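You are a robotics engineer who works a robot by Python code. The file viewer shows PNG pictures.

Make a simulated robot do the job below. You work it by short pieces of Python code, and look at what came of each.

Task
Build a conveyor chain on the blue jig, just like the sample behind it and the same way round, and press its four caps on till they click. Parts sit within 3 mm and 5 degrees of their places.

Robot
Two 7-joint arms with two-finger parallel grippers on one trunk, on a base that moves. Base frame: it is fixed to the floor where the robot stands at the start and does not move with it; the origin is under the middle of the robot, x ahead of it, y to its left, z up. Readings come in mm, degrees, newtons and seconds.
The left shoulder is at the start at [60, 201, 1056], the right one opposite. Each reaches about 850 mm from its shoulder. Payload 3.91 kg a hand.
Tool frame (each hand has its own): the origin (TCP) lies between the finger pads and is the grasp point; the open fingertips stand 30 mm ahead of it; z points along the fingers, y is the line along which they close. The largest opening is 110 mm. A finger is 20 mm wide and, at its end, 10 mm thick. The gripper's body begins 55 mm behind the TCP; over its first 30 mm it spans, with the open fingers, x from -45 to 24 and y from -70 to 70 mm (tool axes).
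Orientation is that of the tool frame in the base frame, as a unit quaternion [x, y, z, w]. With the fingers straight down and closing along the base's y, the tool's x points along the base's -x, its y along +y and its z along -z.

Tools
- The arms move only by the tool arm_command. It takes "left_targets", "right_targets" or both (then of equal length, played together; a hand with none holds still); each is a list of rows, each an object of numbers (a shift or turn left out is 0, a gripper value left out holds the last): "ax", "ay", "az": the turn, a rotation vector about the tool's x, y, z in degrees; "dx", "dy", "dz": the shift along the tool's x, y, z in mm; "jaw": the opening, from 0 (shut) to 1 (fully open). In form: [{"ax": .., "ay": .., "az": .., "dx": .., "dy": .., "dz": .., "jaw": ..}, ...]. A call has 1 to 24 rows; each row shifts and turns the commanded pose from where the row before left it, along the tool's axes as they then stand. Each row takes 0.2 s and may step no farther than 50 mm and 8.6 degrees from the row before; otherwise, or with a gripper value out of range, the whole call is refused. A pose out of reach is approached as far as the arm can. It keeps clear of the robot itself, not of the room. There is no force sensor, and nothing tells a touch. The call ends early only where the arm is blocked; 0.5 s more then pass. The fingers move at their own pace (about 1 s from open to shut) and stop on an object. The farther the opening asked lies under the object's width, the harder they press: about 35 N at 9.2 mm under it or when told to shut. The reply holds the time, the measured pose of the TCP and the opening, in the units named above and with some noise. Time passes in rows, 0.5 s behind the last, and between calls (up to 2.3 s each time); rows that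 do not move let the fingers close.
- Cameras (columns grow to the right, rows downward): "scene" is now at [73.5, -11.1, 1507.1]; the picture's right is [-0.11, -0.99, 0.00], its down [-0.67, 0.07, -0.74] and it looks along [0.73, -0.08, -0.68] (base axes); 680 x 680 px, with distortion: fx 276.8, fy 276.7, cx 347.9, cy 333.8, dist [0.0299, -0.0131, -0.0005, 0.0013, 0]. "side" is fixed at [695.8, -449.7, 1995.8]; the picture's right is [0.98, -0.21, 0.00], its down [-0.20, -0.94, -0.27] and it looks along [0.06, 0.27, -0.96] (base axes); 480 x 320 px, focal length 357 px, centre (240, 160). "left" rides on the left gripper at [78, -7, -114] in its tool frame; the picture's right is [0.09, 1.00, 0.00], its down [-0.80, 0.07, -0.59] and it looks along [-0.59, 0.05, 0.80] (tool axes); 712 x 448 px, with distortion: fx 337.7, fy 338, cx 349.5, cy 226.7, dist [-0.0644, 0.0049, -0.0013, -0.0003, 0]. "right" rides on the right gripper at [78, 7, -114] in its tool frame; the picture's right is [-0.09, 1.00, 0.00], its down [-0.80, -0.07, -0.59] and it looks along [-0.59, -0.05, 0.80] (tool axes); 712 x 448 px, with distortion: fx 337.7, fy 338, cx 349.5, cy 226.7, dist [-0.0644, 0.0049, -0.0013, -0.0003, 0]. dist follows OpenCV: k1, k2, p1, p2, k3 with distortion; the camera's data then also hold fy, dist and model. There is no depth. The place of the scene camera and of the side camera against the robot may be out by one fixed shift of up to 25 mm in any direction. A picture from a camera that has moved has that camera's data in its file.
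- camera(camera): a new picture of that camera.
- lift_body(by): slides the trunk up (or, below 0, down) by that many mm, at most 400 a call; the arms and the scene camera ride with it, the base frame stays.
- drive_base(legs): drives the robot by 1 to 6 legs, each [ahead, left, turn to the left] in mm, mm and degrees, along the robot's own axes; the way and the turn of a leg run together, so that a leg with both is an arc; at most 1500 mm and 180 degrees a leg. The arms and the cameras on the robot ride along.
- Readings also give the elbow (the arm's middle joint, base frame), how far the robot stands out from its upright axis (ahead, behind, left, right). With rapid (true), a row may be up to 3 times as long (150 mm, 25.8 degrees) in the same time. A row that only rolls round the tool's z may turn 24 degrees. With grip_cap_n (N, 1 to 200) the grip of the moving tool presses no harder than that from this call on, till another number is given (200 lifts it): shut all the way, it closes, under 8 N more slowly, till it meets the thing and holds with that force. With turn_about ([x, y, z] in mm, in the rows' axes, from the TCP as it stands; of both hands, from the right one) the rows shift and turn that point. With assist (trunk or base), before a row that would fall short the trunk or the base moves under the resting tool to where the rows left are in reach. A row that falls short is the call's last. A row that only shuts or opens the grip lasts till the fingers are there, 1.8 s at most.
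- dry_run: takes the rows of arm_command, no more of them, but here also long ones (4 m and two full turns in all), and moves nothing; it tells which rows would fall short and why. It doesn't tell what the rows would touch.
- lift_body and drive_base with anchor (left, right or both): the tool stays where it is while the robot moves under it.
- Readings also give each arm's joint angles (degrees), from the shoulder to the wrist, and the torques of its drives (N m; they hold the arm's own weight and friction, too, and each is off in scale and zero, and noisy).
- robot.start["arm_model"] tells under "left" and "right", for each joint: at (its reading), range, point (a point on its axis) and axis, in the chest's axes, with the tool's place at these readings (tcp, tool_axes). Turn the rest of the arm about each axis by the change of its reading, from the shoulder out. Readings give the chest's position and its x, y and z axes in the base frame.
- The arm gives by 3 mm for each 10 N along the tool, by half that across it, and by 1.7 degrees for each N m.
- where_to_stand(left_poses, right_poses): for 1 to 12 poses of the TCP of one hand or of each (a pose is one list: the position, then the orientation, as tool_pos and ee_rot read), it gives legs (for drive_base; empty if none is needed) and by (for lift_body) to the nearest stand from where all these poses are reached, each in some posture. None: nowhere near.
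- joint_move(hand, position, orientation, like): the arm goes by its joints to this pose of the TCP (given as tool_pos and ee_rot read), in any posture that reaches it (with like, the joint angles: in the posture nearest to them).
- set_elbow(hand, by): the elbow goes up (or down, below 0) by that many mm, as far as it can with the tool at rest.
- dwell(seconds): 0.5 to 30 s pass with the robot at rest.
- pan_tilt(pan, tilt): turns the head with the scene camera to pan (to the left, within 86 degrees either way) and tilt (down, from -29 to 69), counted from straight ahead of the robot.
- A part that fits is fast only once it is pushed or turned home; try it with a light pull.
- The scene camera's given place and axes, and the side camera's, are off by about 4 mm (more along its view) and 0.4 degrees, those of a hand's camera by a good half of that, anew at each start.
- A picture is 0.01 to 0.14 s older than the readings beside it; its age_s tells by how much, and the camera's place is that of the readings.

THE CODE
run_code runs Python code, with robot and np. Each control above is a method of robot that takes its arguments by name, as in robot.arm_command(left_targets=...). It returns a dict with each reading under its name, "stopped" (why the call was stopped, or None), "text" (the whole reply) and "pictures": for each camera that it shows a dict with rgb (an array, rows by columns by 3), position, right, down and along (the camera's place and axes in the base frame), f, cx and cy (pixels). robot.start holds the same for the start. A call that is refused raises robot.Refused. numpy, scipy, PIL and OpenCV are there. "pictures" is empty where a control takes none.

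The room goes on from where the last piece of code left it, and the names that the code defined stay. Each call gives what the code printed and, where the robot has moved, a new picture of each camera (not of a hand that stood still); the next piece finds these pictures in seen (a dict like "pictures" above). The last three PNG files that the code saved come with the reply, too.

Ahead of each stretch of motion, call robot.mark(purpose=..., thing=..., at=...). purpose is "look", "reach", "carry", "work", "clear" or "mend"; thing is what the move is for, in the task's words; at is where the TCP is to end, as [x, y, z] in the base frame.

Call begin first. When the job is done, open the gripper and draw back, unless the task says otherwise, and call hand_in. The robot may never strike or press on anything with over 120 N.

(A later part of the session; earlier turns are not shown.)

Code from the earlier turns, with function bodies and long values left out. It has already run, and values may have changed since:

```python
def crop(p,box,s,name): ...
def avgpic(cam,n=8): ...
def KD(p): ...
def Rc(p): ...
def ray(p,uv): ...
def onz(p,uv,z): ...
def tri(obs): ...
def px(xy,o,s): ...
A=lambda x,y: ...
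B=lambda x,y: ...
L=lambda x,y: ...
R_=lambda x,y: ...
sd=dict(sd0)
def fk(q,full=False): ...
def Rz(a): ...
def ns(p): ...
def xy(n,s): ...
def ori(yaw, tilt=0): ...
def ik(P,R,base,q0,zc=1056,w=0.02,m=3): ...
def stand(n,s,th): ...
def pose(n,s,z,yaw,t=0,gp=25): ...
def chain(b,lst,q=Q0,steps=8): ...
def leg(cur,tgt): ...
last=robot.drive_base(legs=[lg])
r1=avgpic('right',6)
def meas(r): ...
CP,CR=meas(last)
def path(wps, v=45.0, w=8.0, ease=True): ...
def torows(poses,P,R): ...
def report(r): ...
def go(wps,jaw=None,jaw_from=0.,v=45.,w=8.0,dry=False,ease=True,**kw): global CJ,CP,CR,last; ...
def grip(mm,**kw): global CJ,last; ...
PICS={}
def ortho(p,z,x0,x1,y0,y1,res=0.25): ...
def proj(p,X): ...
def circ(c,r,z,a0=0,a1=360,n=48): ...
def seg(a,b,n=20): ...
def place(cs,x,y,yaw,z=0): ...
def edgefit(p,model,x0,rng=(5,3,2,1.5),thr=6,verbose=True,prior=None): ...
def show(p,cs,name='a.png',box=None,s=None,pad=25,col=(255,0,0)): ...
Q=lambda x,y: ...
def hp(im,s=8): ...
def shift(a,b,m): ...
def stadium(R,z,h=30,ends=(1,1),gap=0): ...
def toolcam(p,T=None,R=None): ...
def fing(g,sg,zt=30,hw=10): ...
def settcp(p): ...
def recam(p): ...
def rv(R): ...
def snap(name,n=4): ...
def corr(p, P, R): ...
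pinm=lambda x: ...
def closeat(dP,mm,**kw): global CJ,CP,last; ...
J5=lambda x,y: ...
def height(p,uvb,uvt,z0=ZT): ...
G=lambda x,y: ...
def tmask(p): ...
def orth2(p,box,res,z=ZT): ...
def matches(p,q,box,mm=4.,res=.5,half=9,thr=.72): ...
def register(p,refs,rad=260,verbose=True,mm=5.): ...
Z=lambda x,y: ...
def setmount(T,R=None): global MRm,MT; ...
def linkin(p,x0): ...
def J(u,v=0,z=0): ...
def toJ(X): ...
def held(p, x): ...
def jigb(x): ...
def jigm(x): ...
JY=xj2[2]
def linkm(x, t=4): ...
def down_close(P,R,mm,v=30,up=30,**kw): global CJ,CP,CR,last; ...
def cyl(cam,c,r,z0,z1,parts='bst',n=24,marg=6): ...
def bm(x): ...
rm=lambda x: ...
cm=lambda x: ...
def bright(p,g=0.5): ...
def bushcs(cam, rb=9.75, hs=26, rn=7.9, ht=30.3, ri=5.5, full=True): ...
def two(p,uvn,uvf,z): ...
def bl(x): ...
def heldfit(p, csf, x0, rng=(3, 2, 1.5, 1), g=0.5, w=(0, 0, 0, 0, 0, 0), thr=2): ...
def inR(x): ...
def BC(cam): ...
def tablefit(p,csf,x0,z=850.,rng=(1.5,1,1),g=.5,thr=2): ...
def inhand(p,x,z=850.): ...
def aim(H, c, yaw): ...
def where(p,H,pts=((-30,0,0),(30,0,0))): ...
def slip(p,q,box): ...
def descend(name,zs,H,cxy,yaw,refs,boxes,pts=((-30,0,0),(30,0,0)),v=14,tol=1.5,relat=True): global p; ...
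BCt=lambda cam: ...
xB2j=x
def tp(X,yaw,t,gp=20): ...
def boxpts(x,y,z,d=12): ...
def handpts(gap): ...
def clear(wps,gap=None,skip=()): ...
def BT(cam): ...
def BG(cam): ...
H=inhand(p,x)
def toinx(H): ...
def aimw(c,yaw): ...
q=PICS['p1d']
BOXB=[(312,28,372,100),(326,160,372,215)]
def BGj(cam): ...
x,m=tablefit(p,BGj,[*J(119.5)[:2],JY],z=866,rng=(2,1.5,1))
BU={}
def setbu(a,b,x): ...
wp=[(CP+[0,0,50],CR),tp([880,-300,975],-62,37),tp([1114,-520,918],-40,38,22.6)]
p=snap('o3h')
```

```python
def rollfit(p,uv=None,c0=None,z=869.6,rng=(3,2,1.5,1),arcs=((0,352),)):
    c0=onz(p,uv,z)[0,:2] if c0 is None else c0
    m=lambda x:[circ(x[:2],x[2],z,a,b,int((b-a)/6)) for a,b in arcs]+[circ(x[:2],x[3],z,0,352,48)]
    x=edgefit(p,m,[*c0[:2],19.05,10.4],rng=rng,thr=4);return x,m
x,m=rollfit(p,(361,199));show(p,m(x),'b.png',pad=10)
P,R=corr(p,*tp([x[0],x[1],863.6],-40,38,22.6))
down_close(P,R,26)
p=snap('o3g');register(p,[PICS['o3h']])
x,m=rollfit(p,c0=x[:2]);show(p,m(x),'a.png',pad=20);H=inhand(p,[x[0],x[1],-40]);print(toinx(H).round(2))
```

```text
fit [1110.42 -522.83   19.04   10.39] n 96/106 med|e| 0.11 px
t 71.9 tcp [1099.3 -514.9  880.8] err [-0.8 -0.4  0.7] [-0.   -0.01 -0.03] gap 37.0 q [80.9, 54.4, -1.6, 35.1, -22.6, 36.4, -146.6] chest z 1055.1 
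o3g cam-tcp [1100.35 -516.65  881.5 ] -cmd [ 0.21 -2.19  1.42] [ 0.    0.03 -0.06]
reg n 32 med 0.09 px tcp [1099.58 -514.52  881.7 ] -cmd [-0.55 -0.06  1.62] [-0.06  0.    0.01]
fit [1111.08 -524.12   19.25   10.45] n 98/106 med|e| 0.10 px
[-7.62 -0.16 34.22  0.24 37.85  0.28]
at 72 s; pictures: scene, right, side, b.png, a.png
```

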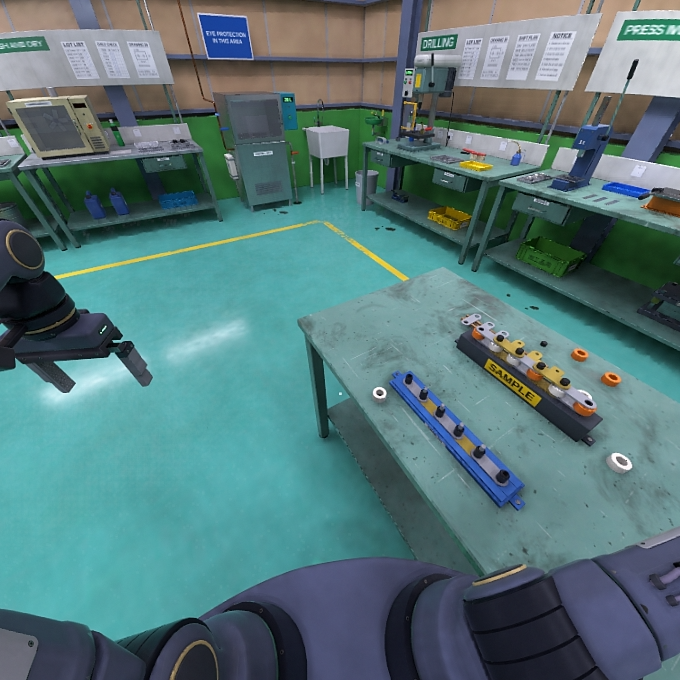

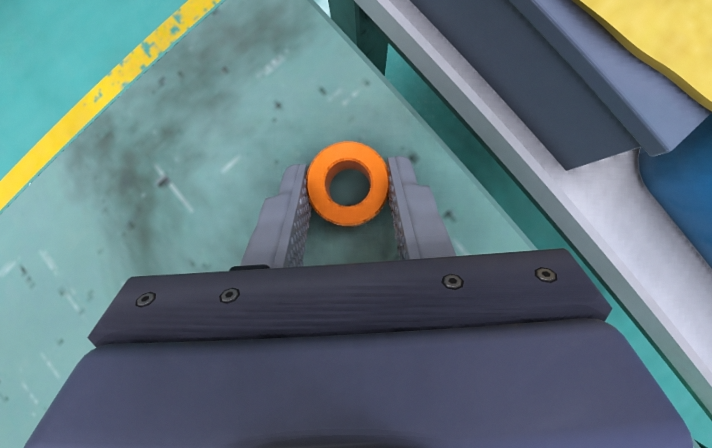

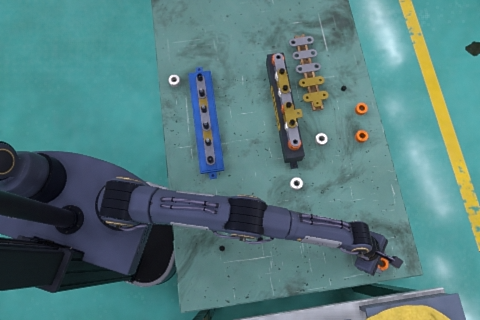

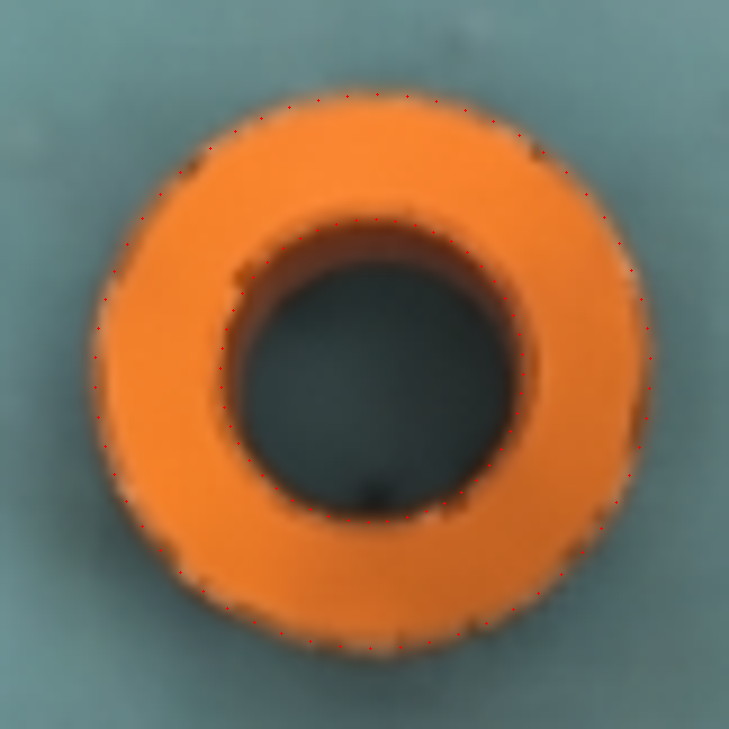

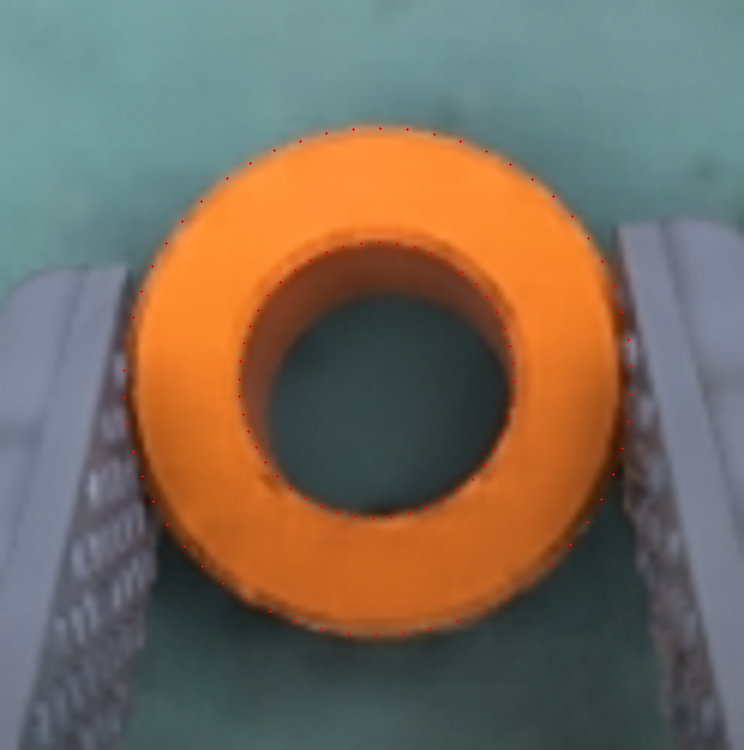

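```python
wp=[(CP+[-8,4,55],CR),aimw([900,-330,950],-60),aimw(J(170,35,940),-88),aimw(BU[6]+[-.6,.6,904],JY)]
clear(wp+[aimw(BU[6]+[0,0,870],JY)],gap=38)
robot.mark(purpose='carry',thing='orange roller',at=aimw(BU[6]+[0,0,870],JY)[0].round().tolist())
go(wp)
p=snap('o3j');register(p,[PICS['b3j'],PICS['b3m'],PICS['p2j']]);O=((0,0,0),)
BOXR=[(312,135,384,232)]
print(where(p,H,O),toJ(BU[6]).round(2),slip(p,PICS['o3g'],BOXR[0]));crop(bright(p),(300,130,400,235),8,'a.png')
```

```text
{'fing-chain': 0, 'fing-pins': 17, 'fing-table': 7, 'body-chain': 19, 'body-pins': 3}
t 76.5 tcp [663.9 -83.2 937. ] err [-1.1  1.   1.3] [0.11 0.24 0.02] gap 37.0 q [0.9, 26.0, -14.3, 112.6, -35.0, 75.3, -14.7] chest z 1056.1 
o3j cam-tcp [665.24 -84.54 937.68] -cmd [ 0.24 -0.33  1.98] [0.17 0.05 0.24]
reg n 53 med 0.11 px tcp [665.99 -83.82 935.39] -cmd [ 0.98  0.38 -0.31] [0.05 0.12 0.16]
[[148.52  -0.   903.67]] [149.55  -0.3    0.  ] (array([-0.5 , -0.25], dtype=float32), 0.67)
at 76 s; pictures: scene, right, side, a.png
```

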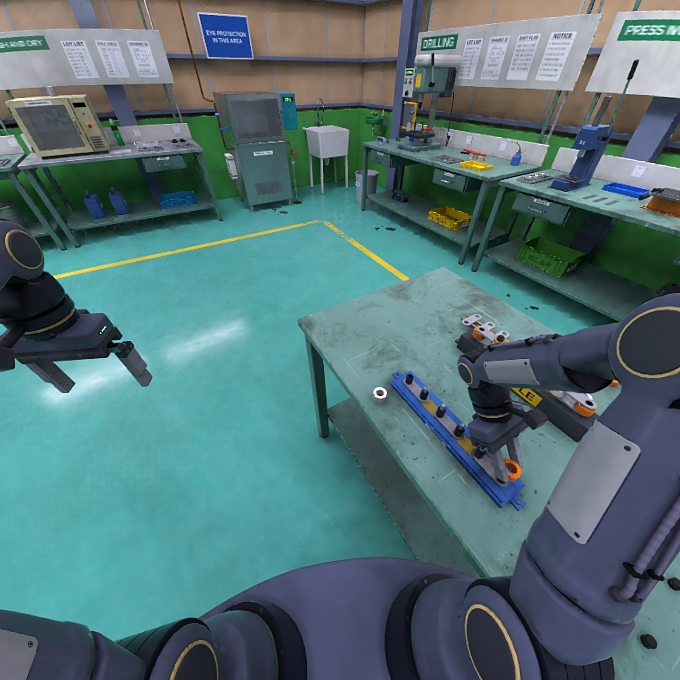

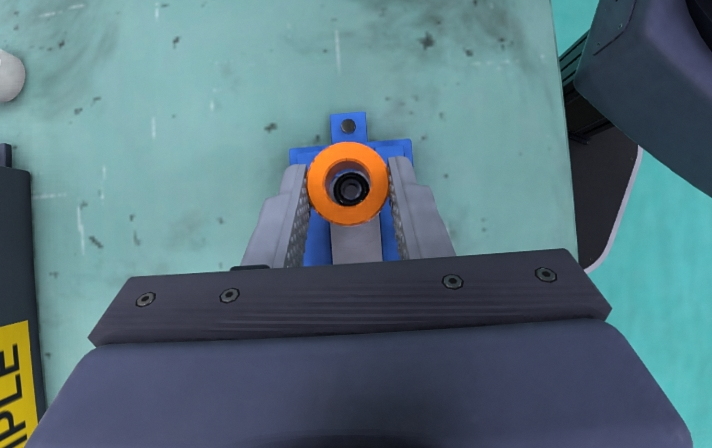

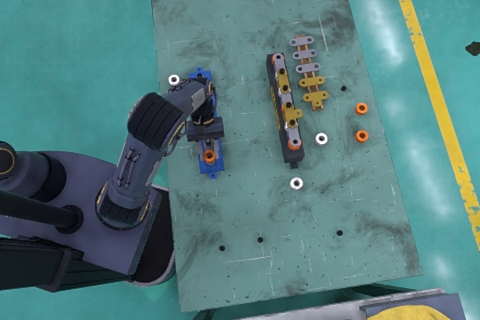

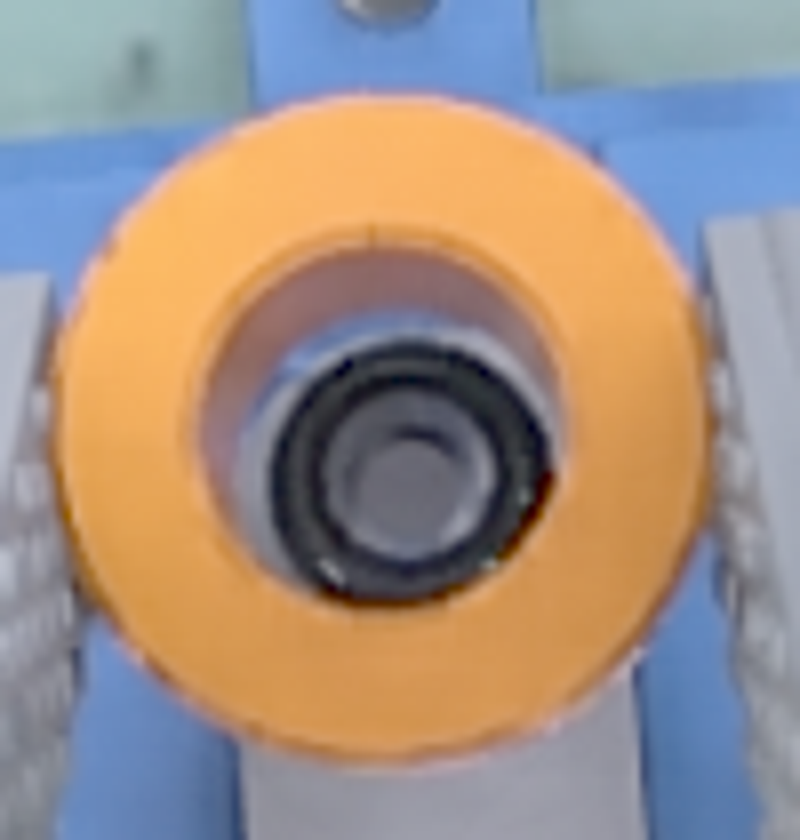

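```python
m=lambda x:[circ(x[:2],9.83,892.9,JY-120,JY+100,30),circ(x[:2],5.27,897.9,n=30)]
x=edgefit(bright(p),m,BU[6][:2],rng=(1.5,1),thr=2);print(toJ([*x,0]).round(2))
ok=descend('o3d',[886,871],H,J(149.5,-0.4),JY,[PICS['b3m']],BOXR,pts=O,relat=False)
crop(bright(p),(300,130,400,235),6,'a.png')
```

```text
fit [664.82 -99.22] n 53/60 med|e| 0.24 px
[149.    -0.25   0.  ]
t 77.8 tcp [663.7 -84.8 919.1] err [-0.8  0.3  1.1] [-0.1   0.07  0.03] gap 37.0 q [1.6, 28.6, -14.6, 113.0, -35.4, 72.5, -13.3] chest z 1056.1 
o3d0 cam-tcp [664.71 -86.19 918.73] -cmd [ 0.19 -1.05  0.71] [0.01 0.   0.01]
reg n 57 med 0.09 px tcp [665.64 -84.91 918.06] -cmd [1.11 0.23 0.05] [-0.19 -0.04 -0.01]
[[149.78, -0.21, 886.42]] slip [(array([-0.24,  0.01], dtype=float32), 0.71)] [-2.59, -13.18, 1.0, -3.56, -0.12, 1.13, -0.02]
t 78.8 tcp [664.4 -85.  902.6] err [-0.1  0.1 -0.1] [-0.1   0.07  0.03] gap 37.0 q [2.4, 30.9, -14.8, 113.2, -35.8, 69.8, -12.5] chest z 1056.1 
o3d1 cam-tcp [663.68 -86.61 903.56] -cmd [-0.85 -1.48  0.91] [-0.17 -0.02  0.04]
reg n 52 med 0.13 px tcp [665.63 -85.29 902.06] -cmd [ 1.11 -0.16 -0.59] [-0.13 -0.   -0.  ]
[[150.13, -0.21, 870.41]] slip [(array([-0.48,  0.25], dtype=float32), 0.69)] [-2.66, -13.91, 0.83, -3.17, -0.19, 0.96, 0.0]
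at 79 s; pictures: scene, right, side, a.png
```

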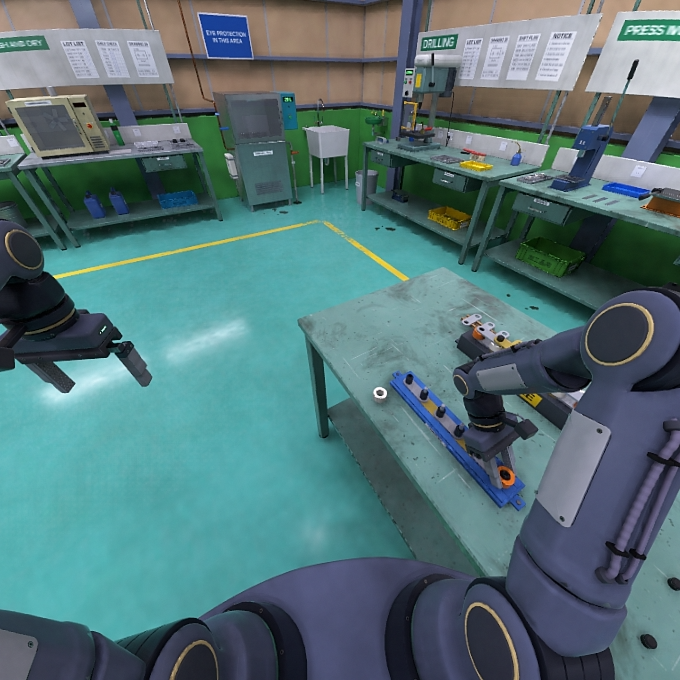

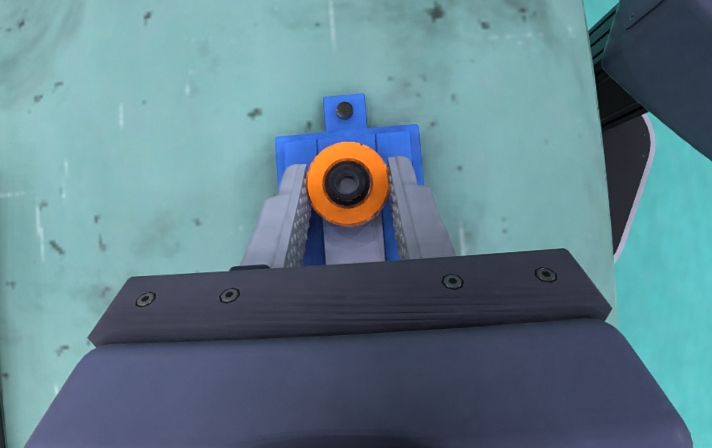

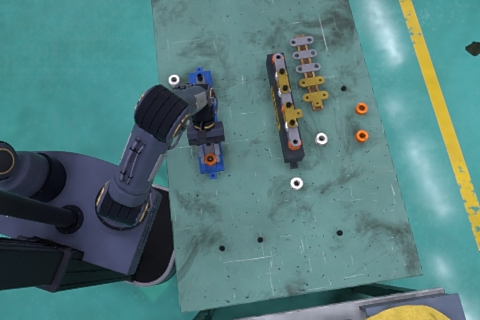

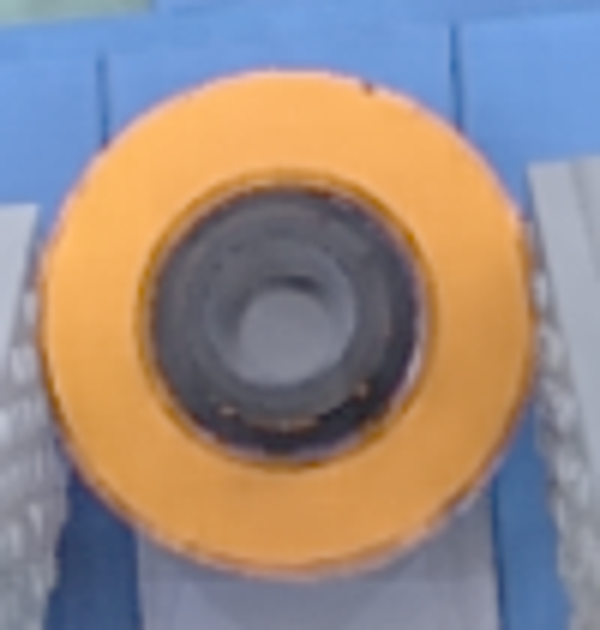

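```python
robot.mark(purpose='clear',thing='orange roller',at=CP.round().tolist());grip(56)
p=snap('o3m');register(p,[PICS['b3m'],PICS['o3d1']])
wp=[(CP+[0,0,50],CR),([800,-190,965],ori(-93.5,15)),([921.6,-229.3,925],ori(-93.5))]
clear(wp+[([921.6,-229.3,883],ori(-93.5))])
robot.mark(purpose='reach',thing='white roller',at=[922,-229,883])
go(wp)
p=snap('w2h');register(p,[PICS['p1h'],PICS['p2h'],PICS['b2h']])
def rollfit2(p,c0,rng=(3,2,1.5,1)):
    m=lambda x:cyl(p['position'],x[:2],19.1,850.7,869.5,'bT')+[circ(x[:2],10.35,869.5)]
    return edgefit(p,m,c0[:2],rng=rng,thr=3),m
x,m=rollfit2(p,[921.6,-229.3]);show(p,m(x),pad=20)
```

```text
t 79.6 tcp [664.3 -84.9 903.1] err [-0.2  0.2  0.4] [-0.1   0.07  0.03] gap 55.8 q [2.4, 30.9, -14.8, 113.2, -35.8, 69.9, -12.5] chest z 1056.1 
o3m cam-tcp [663.52 -86.63 904.06] -cmd [-1.01 -1.5   1.41] [-0.22 -0.    0.04]
reg n 50 med 0.10 px tcp [665.47 -85.21 902.54] -cmd [ 0.94 -0.07 -0.11] [-0.19  0.02 -0.  ]
{'fing-chain': 7, 'fing-pins': 26, 'fing-table': 3, 'body-sample': 33, 'body-chain': 27, 'body-pins': 10}
t 82.7 tcp [ 921.5 -229.4  925.9] err [-0.1 -0.1  0.9] [-0.16  0.    0.42] gap 55.8 q [47.4, 27.4, -18.5, 78.2, -0.9, 57.6, -87.6] chest z 1055.7 
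w2h cam-tcp [ 921.84 -229.94  926.9 ] -cmd [ 0.24 -0.64  1.9 ] [-0.15  0.01  0.14]
reg n 90 med 0.17 px tcp [ 922.58 -228.44  926.25] -cmd [0.98 0.86 1.25] [-0.25 -0.01  0.22]
fit [ 920.75 -229.35] n 119/120 med|e| 0.12 px
at 83 s; pictures: scene, right, side, a.png
```

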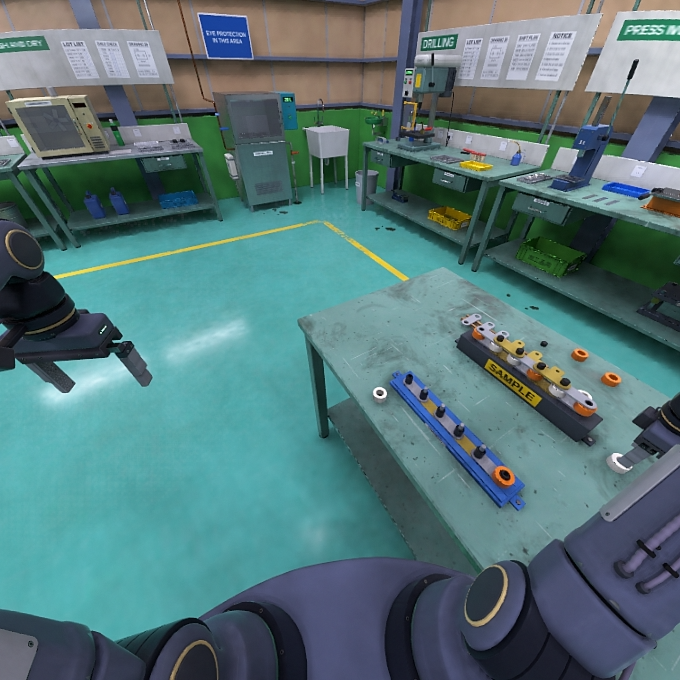

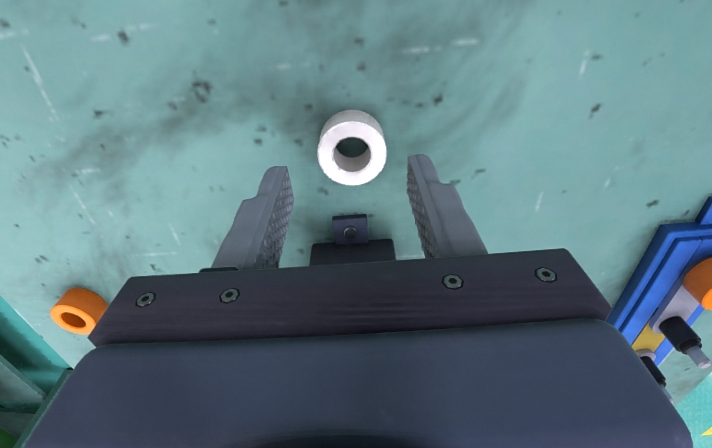

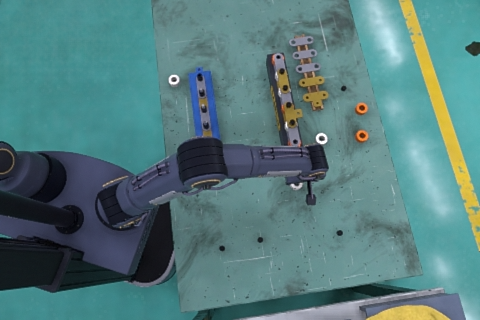

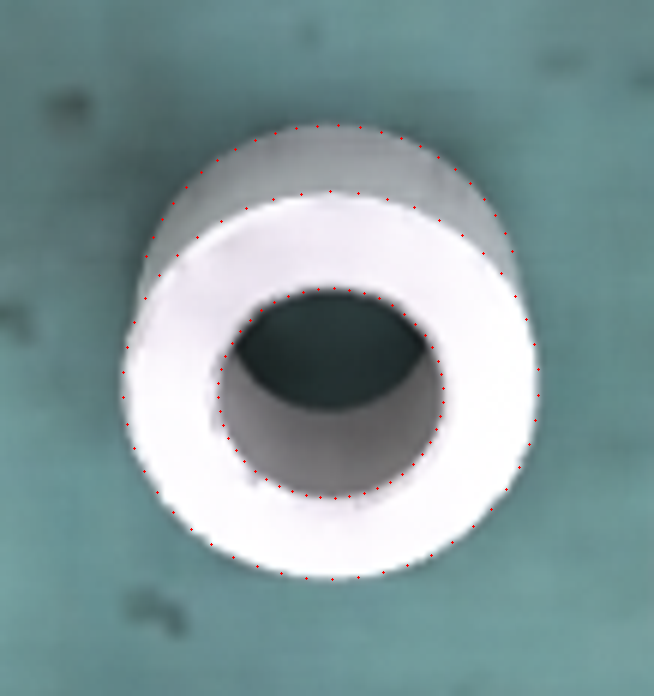

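```python
P,R=corr(p,[x[0],x[1],883],ori(-93.5));down_close(P,R,26,up=22)
assert 34<last['right_finger_gap']<40
p=snap('w2g');register(p,[PICS['w2h']]);x,m=rollfit2(p,x);H=inhand(p,[x[0],x[1],-93.5]);print(toinx(H).round(2));show(p,m(x),'b.png',pad=20)
robot.mark(purpose='carry',thing='white roller',at=aimw(BU[5]+[0,0,870],JY)[0].round().tolist())
wp=[(CP+[-6,-3,45],CR),aimw([790,-150,945],JY),aimw(BU[5]+[8,-3,938],JY),aimw(BU[5]+[-.9,.9,903],JY)]
clear(wp,gap=38);go(wp)
p=snap('w2j');register(p,[PICS['b3m'],PICS['p2j'],PICS['p2k']]);print(where(p,H,O),toJ(BU[5]).round(2))
def rollin(p,H):
    # roller's level-held top rim in the present picture -> shift against the grasp
    c=p['TP']+p['TR']@H[0];m=lambda x:[circ(x[:2],19.1,c[2]+19.5,0,352,60),circ(x[:2],10.35,c[2]+19.5)]
    x=edgefit(p,m,c[:2],rng=(2,1.5,1),thr=3,verbose=False);print('in-hand shift',(Rz(-JY)@np.r_[x-c[:2],0]).round(2))
rollin(p,H);crop(bright(p,.7),(290,90,410,250),5,'a.png')
```

```text
t 84.4 tcp [ 918.1 -230.6  883.2] err [-1.7 -0.4  1.5] [-0.09 -0.02 -0.09] gap 36.7 q [49.2, 31.2, -17.7, 80.4, 0.4, 51.6, -88.1] chest z 1055.7 
w2g cam-tcp [ 917.34 -230.95  883.87] -cmd [-2.43 -0.74  2.12] [-0.05 -0.04 -0.1 ]
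reg n 58 med 0.12 px tcp [ 919.46 -229.19  882.98] -cmd [-0.31  1.02  1.23] [-0.19 -0.   -0.08]
fit [ 919.5  -229.03] n 111/120 med|e| 0.25 px
[-0.13 -0.03 32.98  0.31 -0.06  0.01]
{'fing-sample': 40, 'fing-chain': 8, 'fing-pins': 12, 'fing-table': 8, 'body-sample': 35}
t 87.7 tcp [665.2 -40.2 937.4] err [-2.2 -1.1  1.4] [ 0.02  0.07 -0.03] gap 36.7 q [13.1, 9.0, -6.2, 122.7, -26.0, 44.3, -25.9] chest z 1056.1 
w2j cam-tcp [665.25 -41.16 937.46] -cmd [-2.14 -2.03  1.47] [ 0.14  0.03 -0.07]
reg n 142 med 0.11 px tcp [667.31 -40.32 937.04] -cmd [-0.08 -1.19  1.06] [ 0.05 -0.02  0.02]
[[ 89.87  -1.3  904.06]] [89.55 -0.36  0.  ]
in-hand shift [-0.05  0.03  0.  ]
at 88 s; pictures: scene, right, side, b.png, a.png
```

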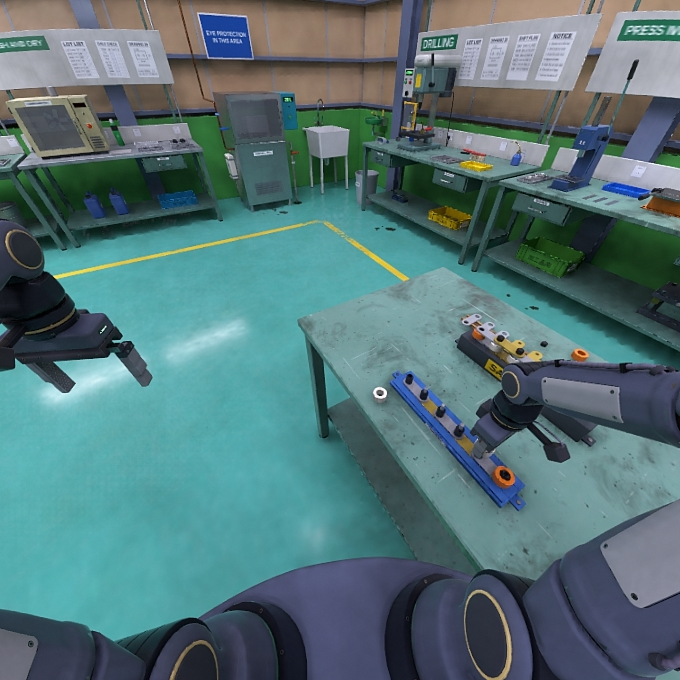

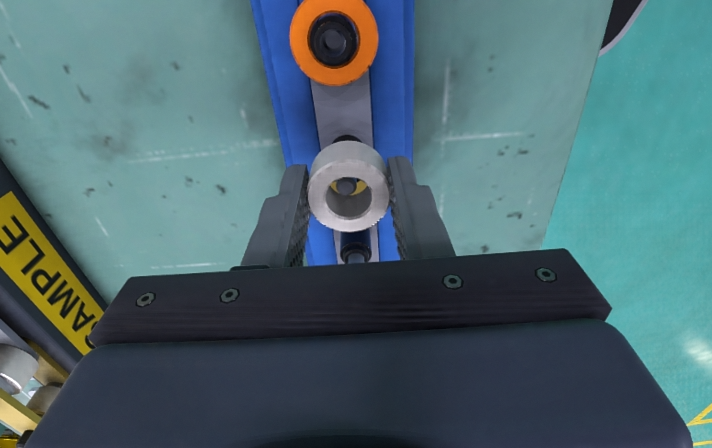

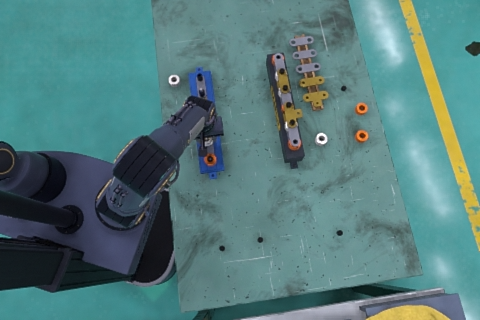

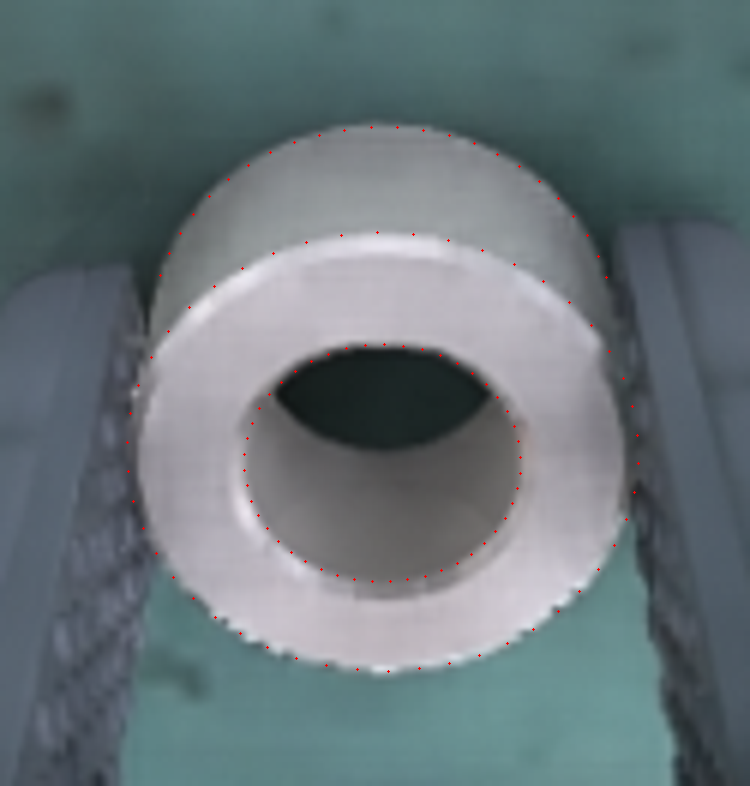

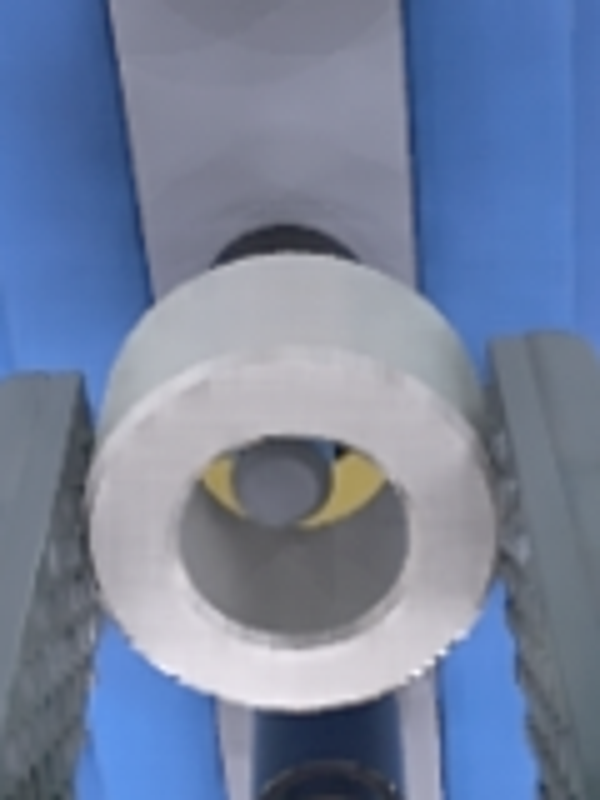

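```python
def seat(name,c,yaw,refs,zs=(888,870.8),tol=1.5):
    global p
    p0=p
    for i,z in enumerate(zs):
        P,R=corr(p,*aim(H,[c[0],c[1],z],yaw))
        if i>0: P[:2]=CP[:2];R=CR
        go([(P,R)],v=14)
        p=snap(name+str(i),3);register(p,refs+[p0]);w=where(p,H,O)[0];print(w);rollin(p,H)
        if w[2]-z>tol: print('CHECK');return False
    return True
ok=seat('w2d',J(89.6,-0.3),JY,[PICS['p2k']])
if ok:
    robot.mark(purpose='clear',thing='white roller',at=CP.round().tolist());grip(56)
    p=snap('w2m');register(p,[PICS['p2k'],PICS['w2d1']])
    m=lambda x:[circ(x[:2],19.1,x[2],0,352,60),circ(x[:2],10.35,x[2],JY-60,JY+60,20)];x=edgefit(p,m,[*BU[5][:2],889.5],rng=(2,1.5,1),thr=3);print(toJ(x).round(2));show(bright(p,.7),m(x),pad=30)
W3,e=tri([(r1,px((462,803),(0,0),4.5)),(PICS['p2h'],(16,268))]);print(W3,e,toJ(W3))
print('tab',toJ(tri([(r1,px((650,987),(0,0),4.5)),(dict(sd,position=sd['position']+[4,4,0]),px((347,706),(255,25),8))])[0]))
print('cap4',toJ(tri([(r1,px((612,892),(0,0),4.5)),(dict(sd,position=sd['position']+[4,4,0]),px((299,778),(255,25),8))])[0]))
print('b6',toJ(tri([(r1,px((463,703),(0,0),4.5)),(dict(sd,position=sd['position']+[4,4,0]),px((323,934),(255,25),8))])[0]))
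```

```text
t 88.6 tcp [666.8 -39.  921.6] err [-1.6 -0.1  1.7] [0.08 0.05 0.08] gap 36.7 q [13.9, 11.7, -6.8, 123.1, -26.8, 41.1, -25.7] chest z 1056.1 
w2d0 cam-tcp [668.27 -40.03 922.41] -cmd [-0.14 -1.14  2.49] [ 0.15 -0.03 -0.  ]
reg n 98 med 0.09 px tcp [669.64 -39.59 921.16] -cmd [ 1.23 -0.69  1.24] [ 0.1  -0.01  0.07]
[ 89.     0.96 888.18]
in-hand shift [-0.06  0.06  0.  ]
t 89.5 tcp [667.9 -38.7 904.7] err [-0.5  0.2  2.2] [ 0.16 -0.03 -0.01] gap 36.7 q [14.3, 14.2, -7.5, 123.9, -28.0, 37.6, -24.6] chest z 1056.1 
w2d1 cam-tcp [666.81 -40.09 905.71] -cmd [-1.6  -1.2   3.17] [ 0.07 -0.06 -0.06]
reg n 90 med 0.14 px tcp [669.19 -39.52 904.57] -cmd [ 0.77 -0.62  2.02] [ 0.09 -0.02  0.02]
[ 88.96   0.51 871.58]
in-hand shift [-0.05  0.07  0.  ]
t 90.2 tcp [666.9 -39.6 903.5] err [-1.5 -0.7  1. ] [ 0.08  0.05 -0.01] gap 55.7 q [14.3, 14.3, -7.6, 123.9, -28.0, 37.5, -24.6] chest z 1056.1 
w2m cam-tcp [667.13 -40.53 904.49] -cmd [-1.28 -1.64  1.94] [ 0.05 -0.09 -0.04]
reg n 84 med 0.11 px tcp [668.86 -39.66 904.01] -cmd [ 0.44 -0.77  1.46] [0.02 0.01 0.02]
fit [669.2  -39.37 890.92] n 67/80 med|e| 0.16 px
[ 89.     0.49 890.92]
[1039.06315383 -100.61483806  870.27107773] [array([ 0.1, -0.1]), array([-0.3,  0.1])] [127.70157088 373.3910415  870.27107773]
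tab [ 61.24736152 294.26449377 951.88641345]
cap4 [ 91.26514736 268.3308935  960.45996671]
b6 [151.17854431 268.70749285 946.75238982]
at 90 s; pictures: scene, right, side, a.png
```

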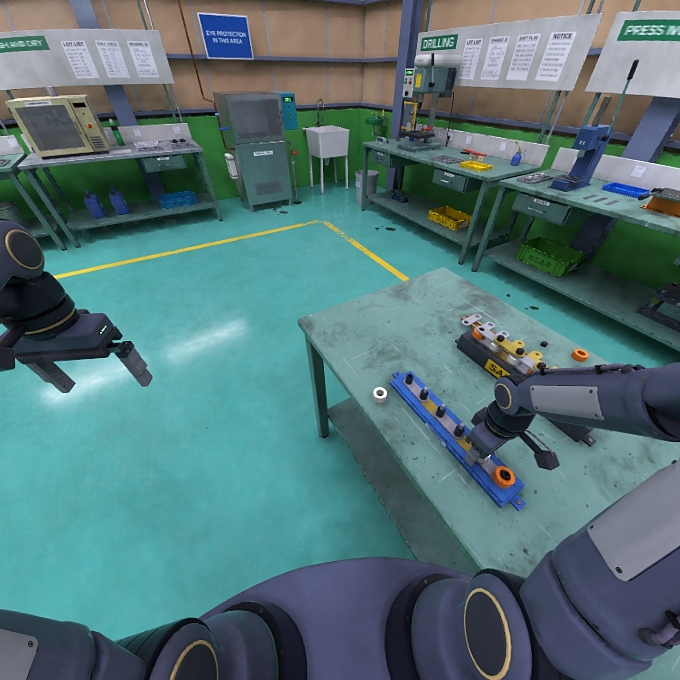

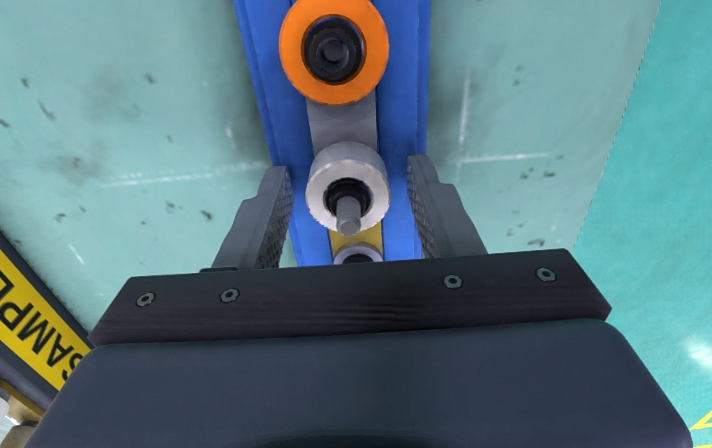

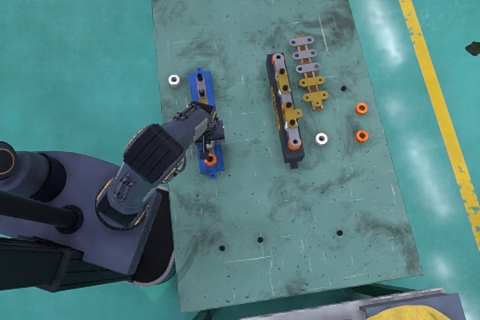

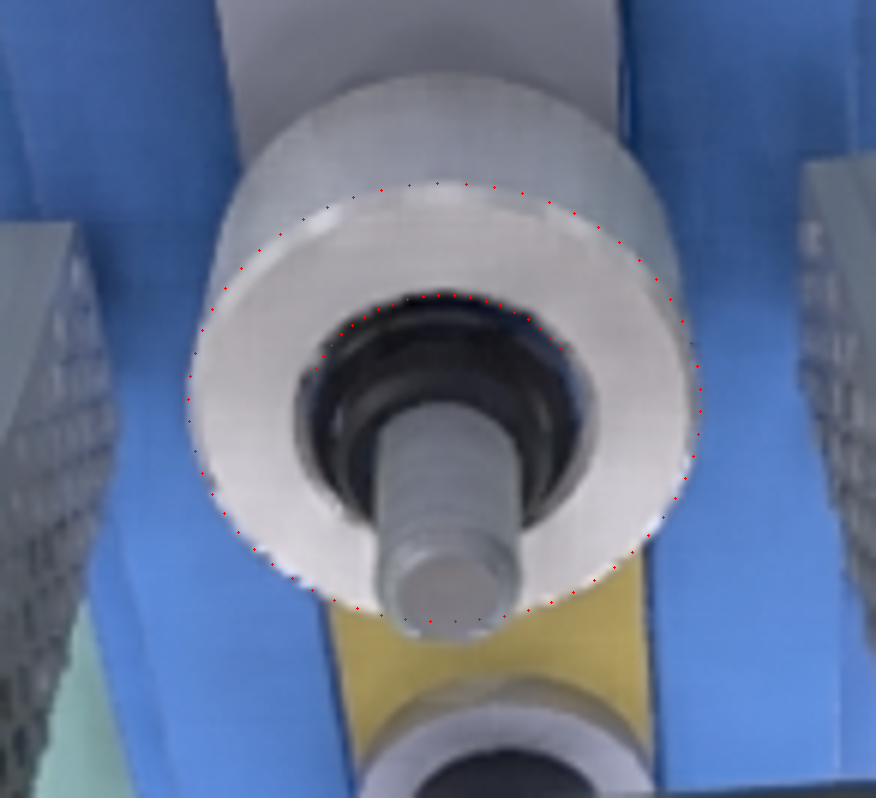

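```python
OBS={'sblock':((-185,185),(243,297),(800,915)),'schain':((-170,170),(249,289),(800,950)),'scaps':((-101,101),(253,285),(800,968)),'stab':((46,76),(260,308),(800,955)),'chain':((-169,169),(-19,19),(800,898))}
for u in(-90,-30,30,90): OBS['pin%d'%u]=((u-6,u+6),(-6,6),(800,915))
R=ori(-165)
wp=[(CP+[2,0,55],CR),([800,-60,1010],ori(-120)),([945,-88,1015],ori(-152)),([1030,-100,975],R),([1039,-100.6,930],R)]
clear(wp+[([1039,-100.6,883],R)]);go(wp+[([1039,-100.6,883],R)],dry=True)
robot.mark(purpose='reach',thing='second white roller',at=[1039,-101,883])
go(wp)
p=snap('w3h');register(p,[PICS['w2h'],PICS['b2h'],PICS['b3h'],r1])
x,m=rollfit2(p,W3);show(p,m(x),pad=20)
```

```text
{'fing-schain': 26, 'fing-scaps': 11, 'fing-stab': 23, 'fing-chain': 9, 'fing-pin90': 21, 'fing-table': 3, 'body-sblock': 38, 'body-schain': 39, 'body-scaps': 43, 'body-stab': 20, 'cam-schain': 28, 'cam-scaps': 21, 'cam-stab': 43}
15 rows every row is in reach
t 93.5 tcp [1039.4 -101.3  930.5] err [ 0.4 -0.7  0.5] [-0.36  0.07 -0.07] gap 55.7 q [42.9, 55.1, -18.1, 26.8, 2.2, 83.4, -4.8] chest z 1056.1 
w3h cam-tcp [1039.49 -102.61  930.33] -cmd [ 0.49 -2.01  0.33] [-0.23  0.09 -0.06]
reg n 119 med 0.19 px tcp [1040.39 -101.26  929.86] -cmd [ 1.39 -0.66 -0.14] [-0.31 -0.   -0.01]
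fit [1039.89 -100.28] n 112/120 med|e| 0.15 px
at 93 s; pictures: scene, right, side, a.png
```

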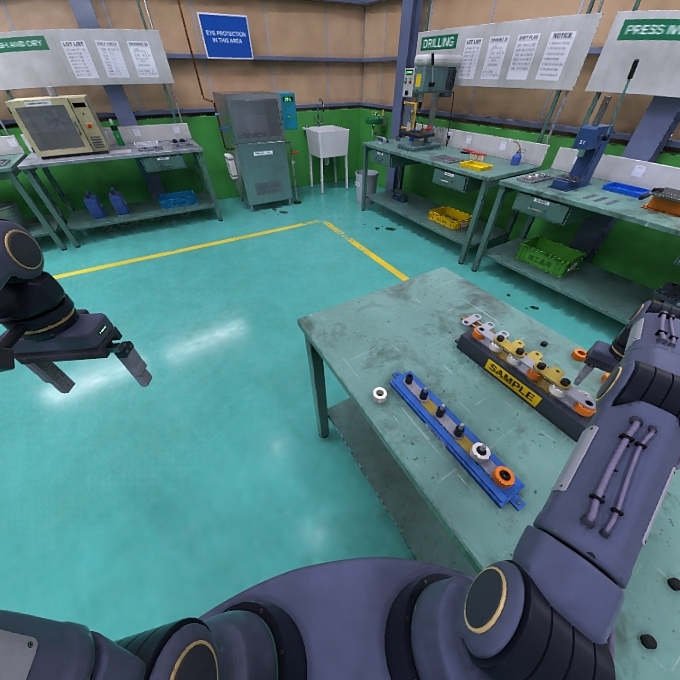

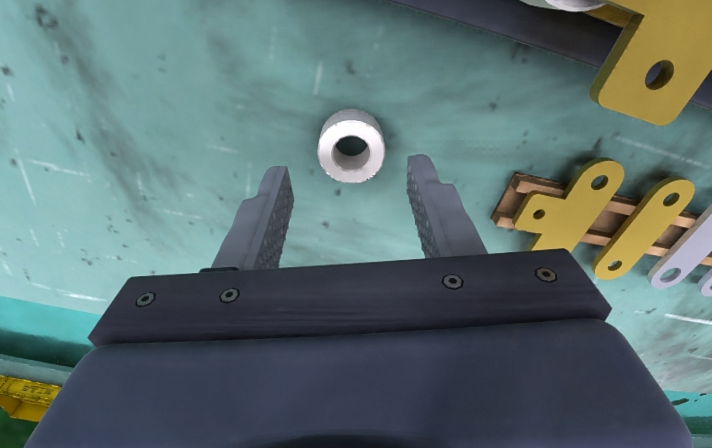

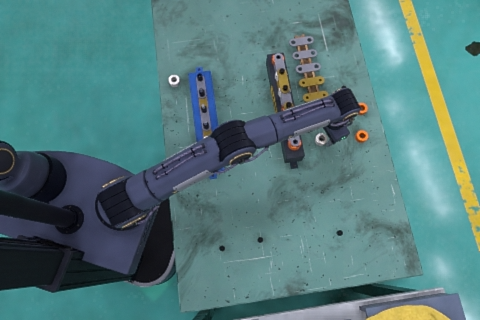

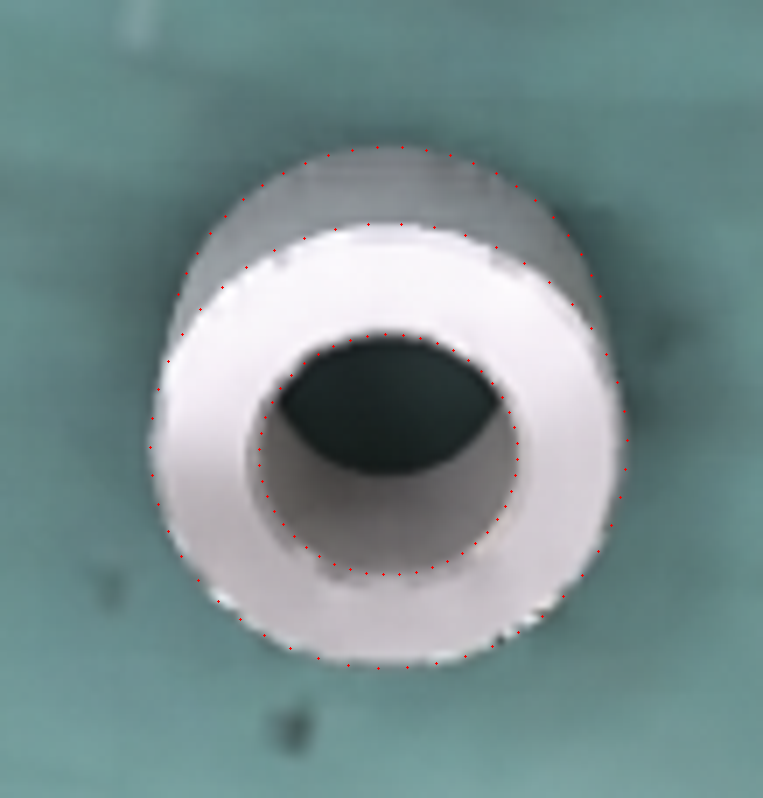

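```python
tb=np.array([toJ(a) for a in onz(p,[(592,100),(668,125),(659,74)],952)]);print(tb.round(1))
assert tb[:,1].max()<312 and tb[:,0].max()<80
P,R=corr(p,[x[0],x[1],884],ori(-165));down_close(P,R,26,up=22)
assert 34<last['right_finger_gap']<40
p=snap('w3g');register(p,[PICS['w3h']]);x,m=rollfit2(p,x);H=inhand(p,[x[0],x[1],-165]);print(toinx(H).round(2));show(p,m(x),'b.png',pad=20)
robot.mark(purpose='carry',thing='second white roller',at=aimw(BU[3]+[0,0,870],JY)[0].round().tolist())
wp=[(CP+[-2,0,60],CR),aimw([1015,-90,985],-162),aimw([900,-40,1000],-135),aimw(BU[3]+[25,-12,965],-98),aimw(BU[3]+[0,0,930],JY),aimw(BU[3]+[-.7,1,904],JY)]
clear(wp,gap=38);go(wp)
p=snap('w3j');register(p,[PICS['b2j'],PICS['p1j'],PICS['b2m']]);print(where(p,H,O),toJ(BU[3]).round(2))
rollin(p,H);crop(bright(p,.7),(290,0,410,250),4,'a.png')
```

```text
[[ 74.2 306.2 952. ]
 [ 46.3 306.1 952. ]
 [ 59.8 294.8 952. ]]
t 96.0 tcp [1036.9  -99.9  885.2] err [-1.6 -0.3  1.1] [-0.2   0.01 -0.2 ] gap 36.6 q [43.5, 57.2, -17.7, 30.9, 2.5, 77.1, -4.9] chest z 1056.1 
w3g cam-tcp [1039.22 -102.21  885.63] -cmd [ 0.71 -2.6   1.49] [-0.3   0.05 -0.29]
reg n 52 med 0.18 px tcp [1039.12 -100.26  885.45] -cmd [ 0.61 -0.64  1.31] [-0.3  0.  -0.1]
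fit [1040.04 -100.17] n 102/120 med|e| 0.34 px
[-0.91 -0.16 35.45  0.09  0.    0.02]
{'fing-scaps': 32, 'fing-stab': 41, 'fing-chain': 11, 'fing-pin-30': 12, 'fing-table': 11, 'body-sblock': 43, 'body-schain': 38, 'body-scaps': 42, 'body-stab': 19, 'cam-schain': 36, 'cam-scaps': 25}
t 100.0 tcp [672.7  80.  940. ] err [-2.4  0.3  0.6] [ 0.08  0.06 -0.16] gap 36.6 q [2.6, 24.4, -5.0, 104.5, -23.0, 50.9, -17.4] chest z 1056.0 
w3j cam-tcp [673.68  79.41 940.06] -cmd [-1.42 -0.33  0.61] [ 0.07  0.13 -0.18]
reg n 159 med 0.12 px tcp [674.85  79.33 940.13] -cmd [-0.24 -0.42  0.69] [ 0.01  0.16 -0.13]
[[-30.74  -1.01 904.69]] [-30.21   0.06   0.  ]
in-hand shift [-0.12  0.02  0.  ]
at 100 s; pictures: scene, right, side, b.png, a.png
```

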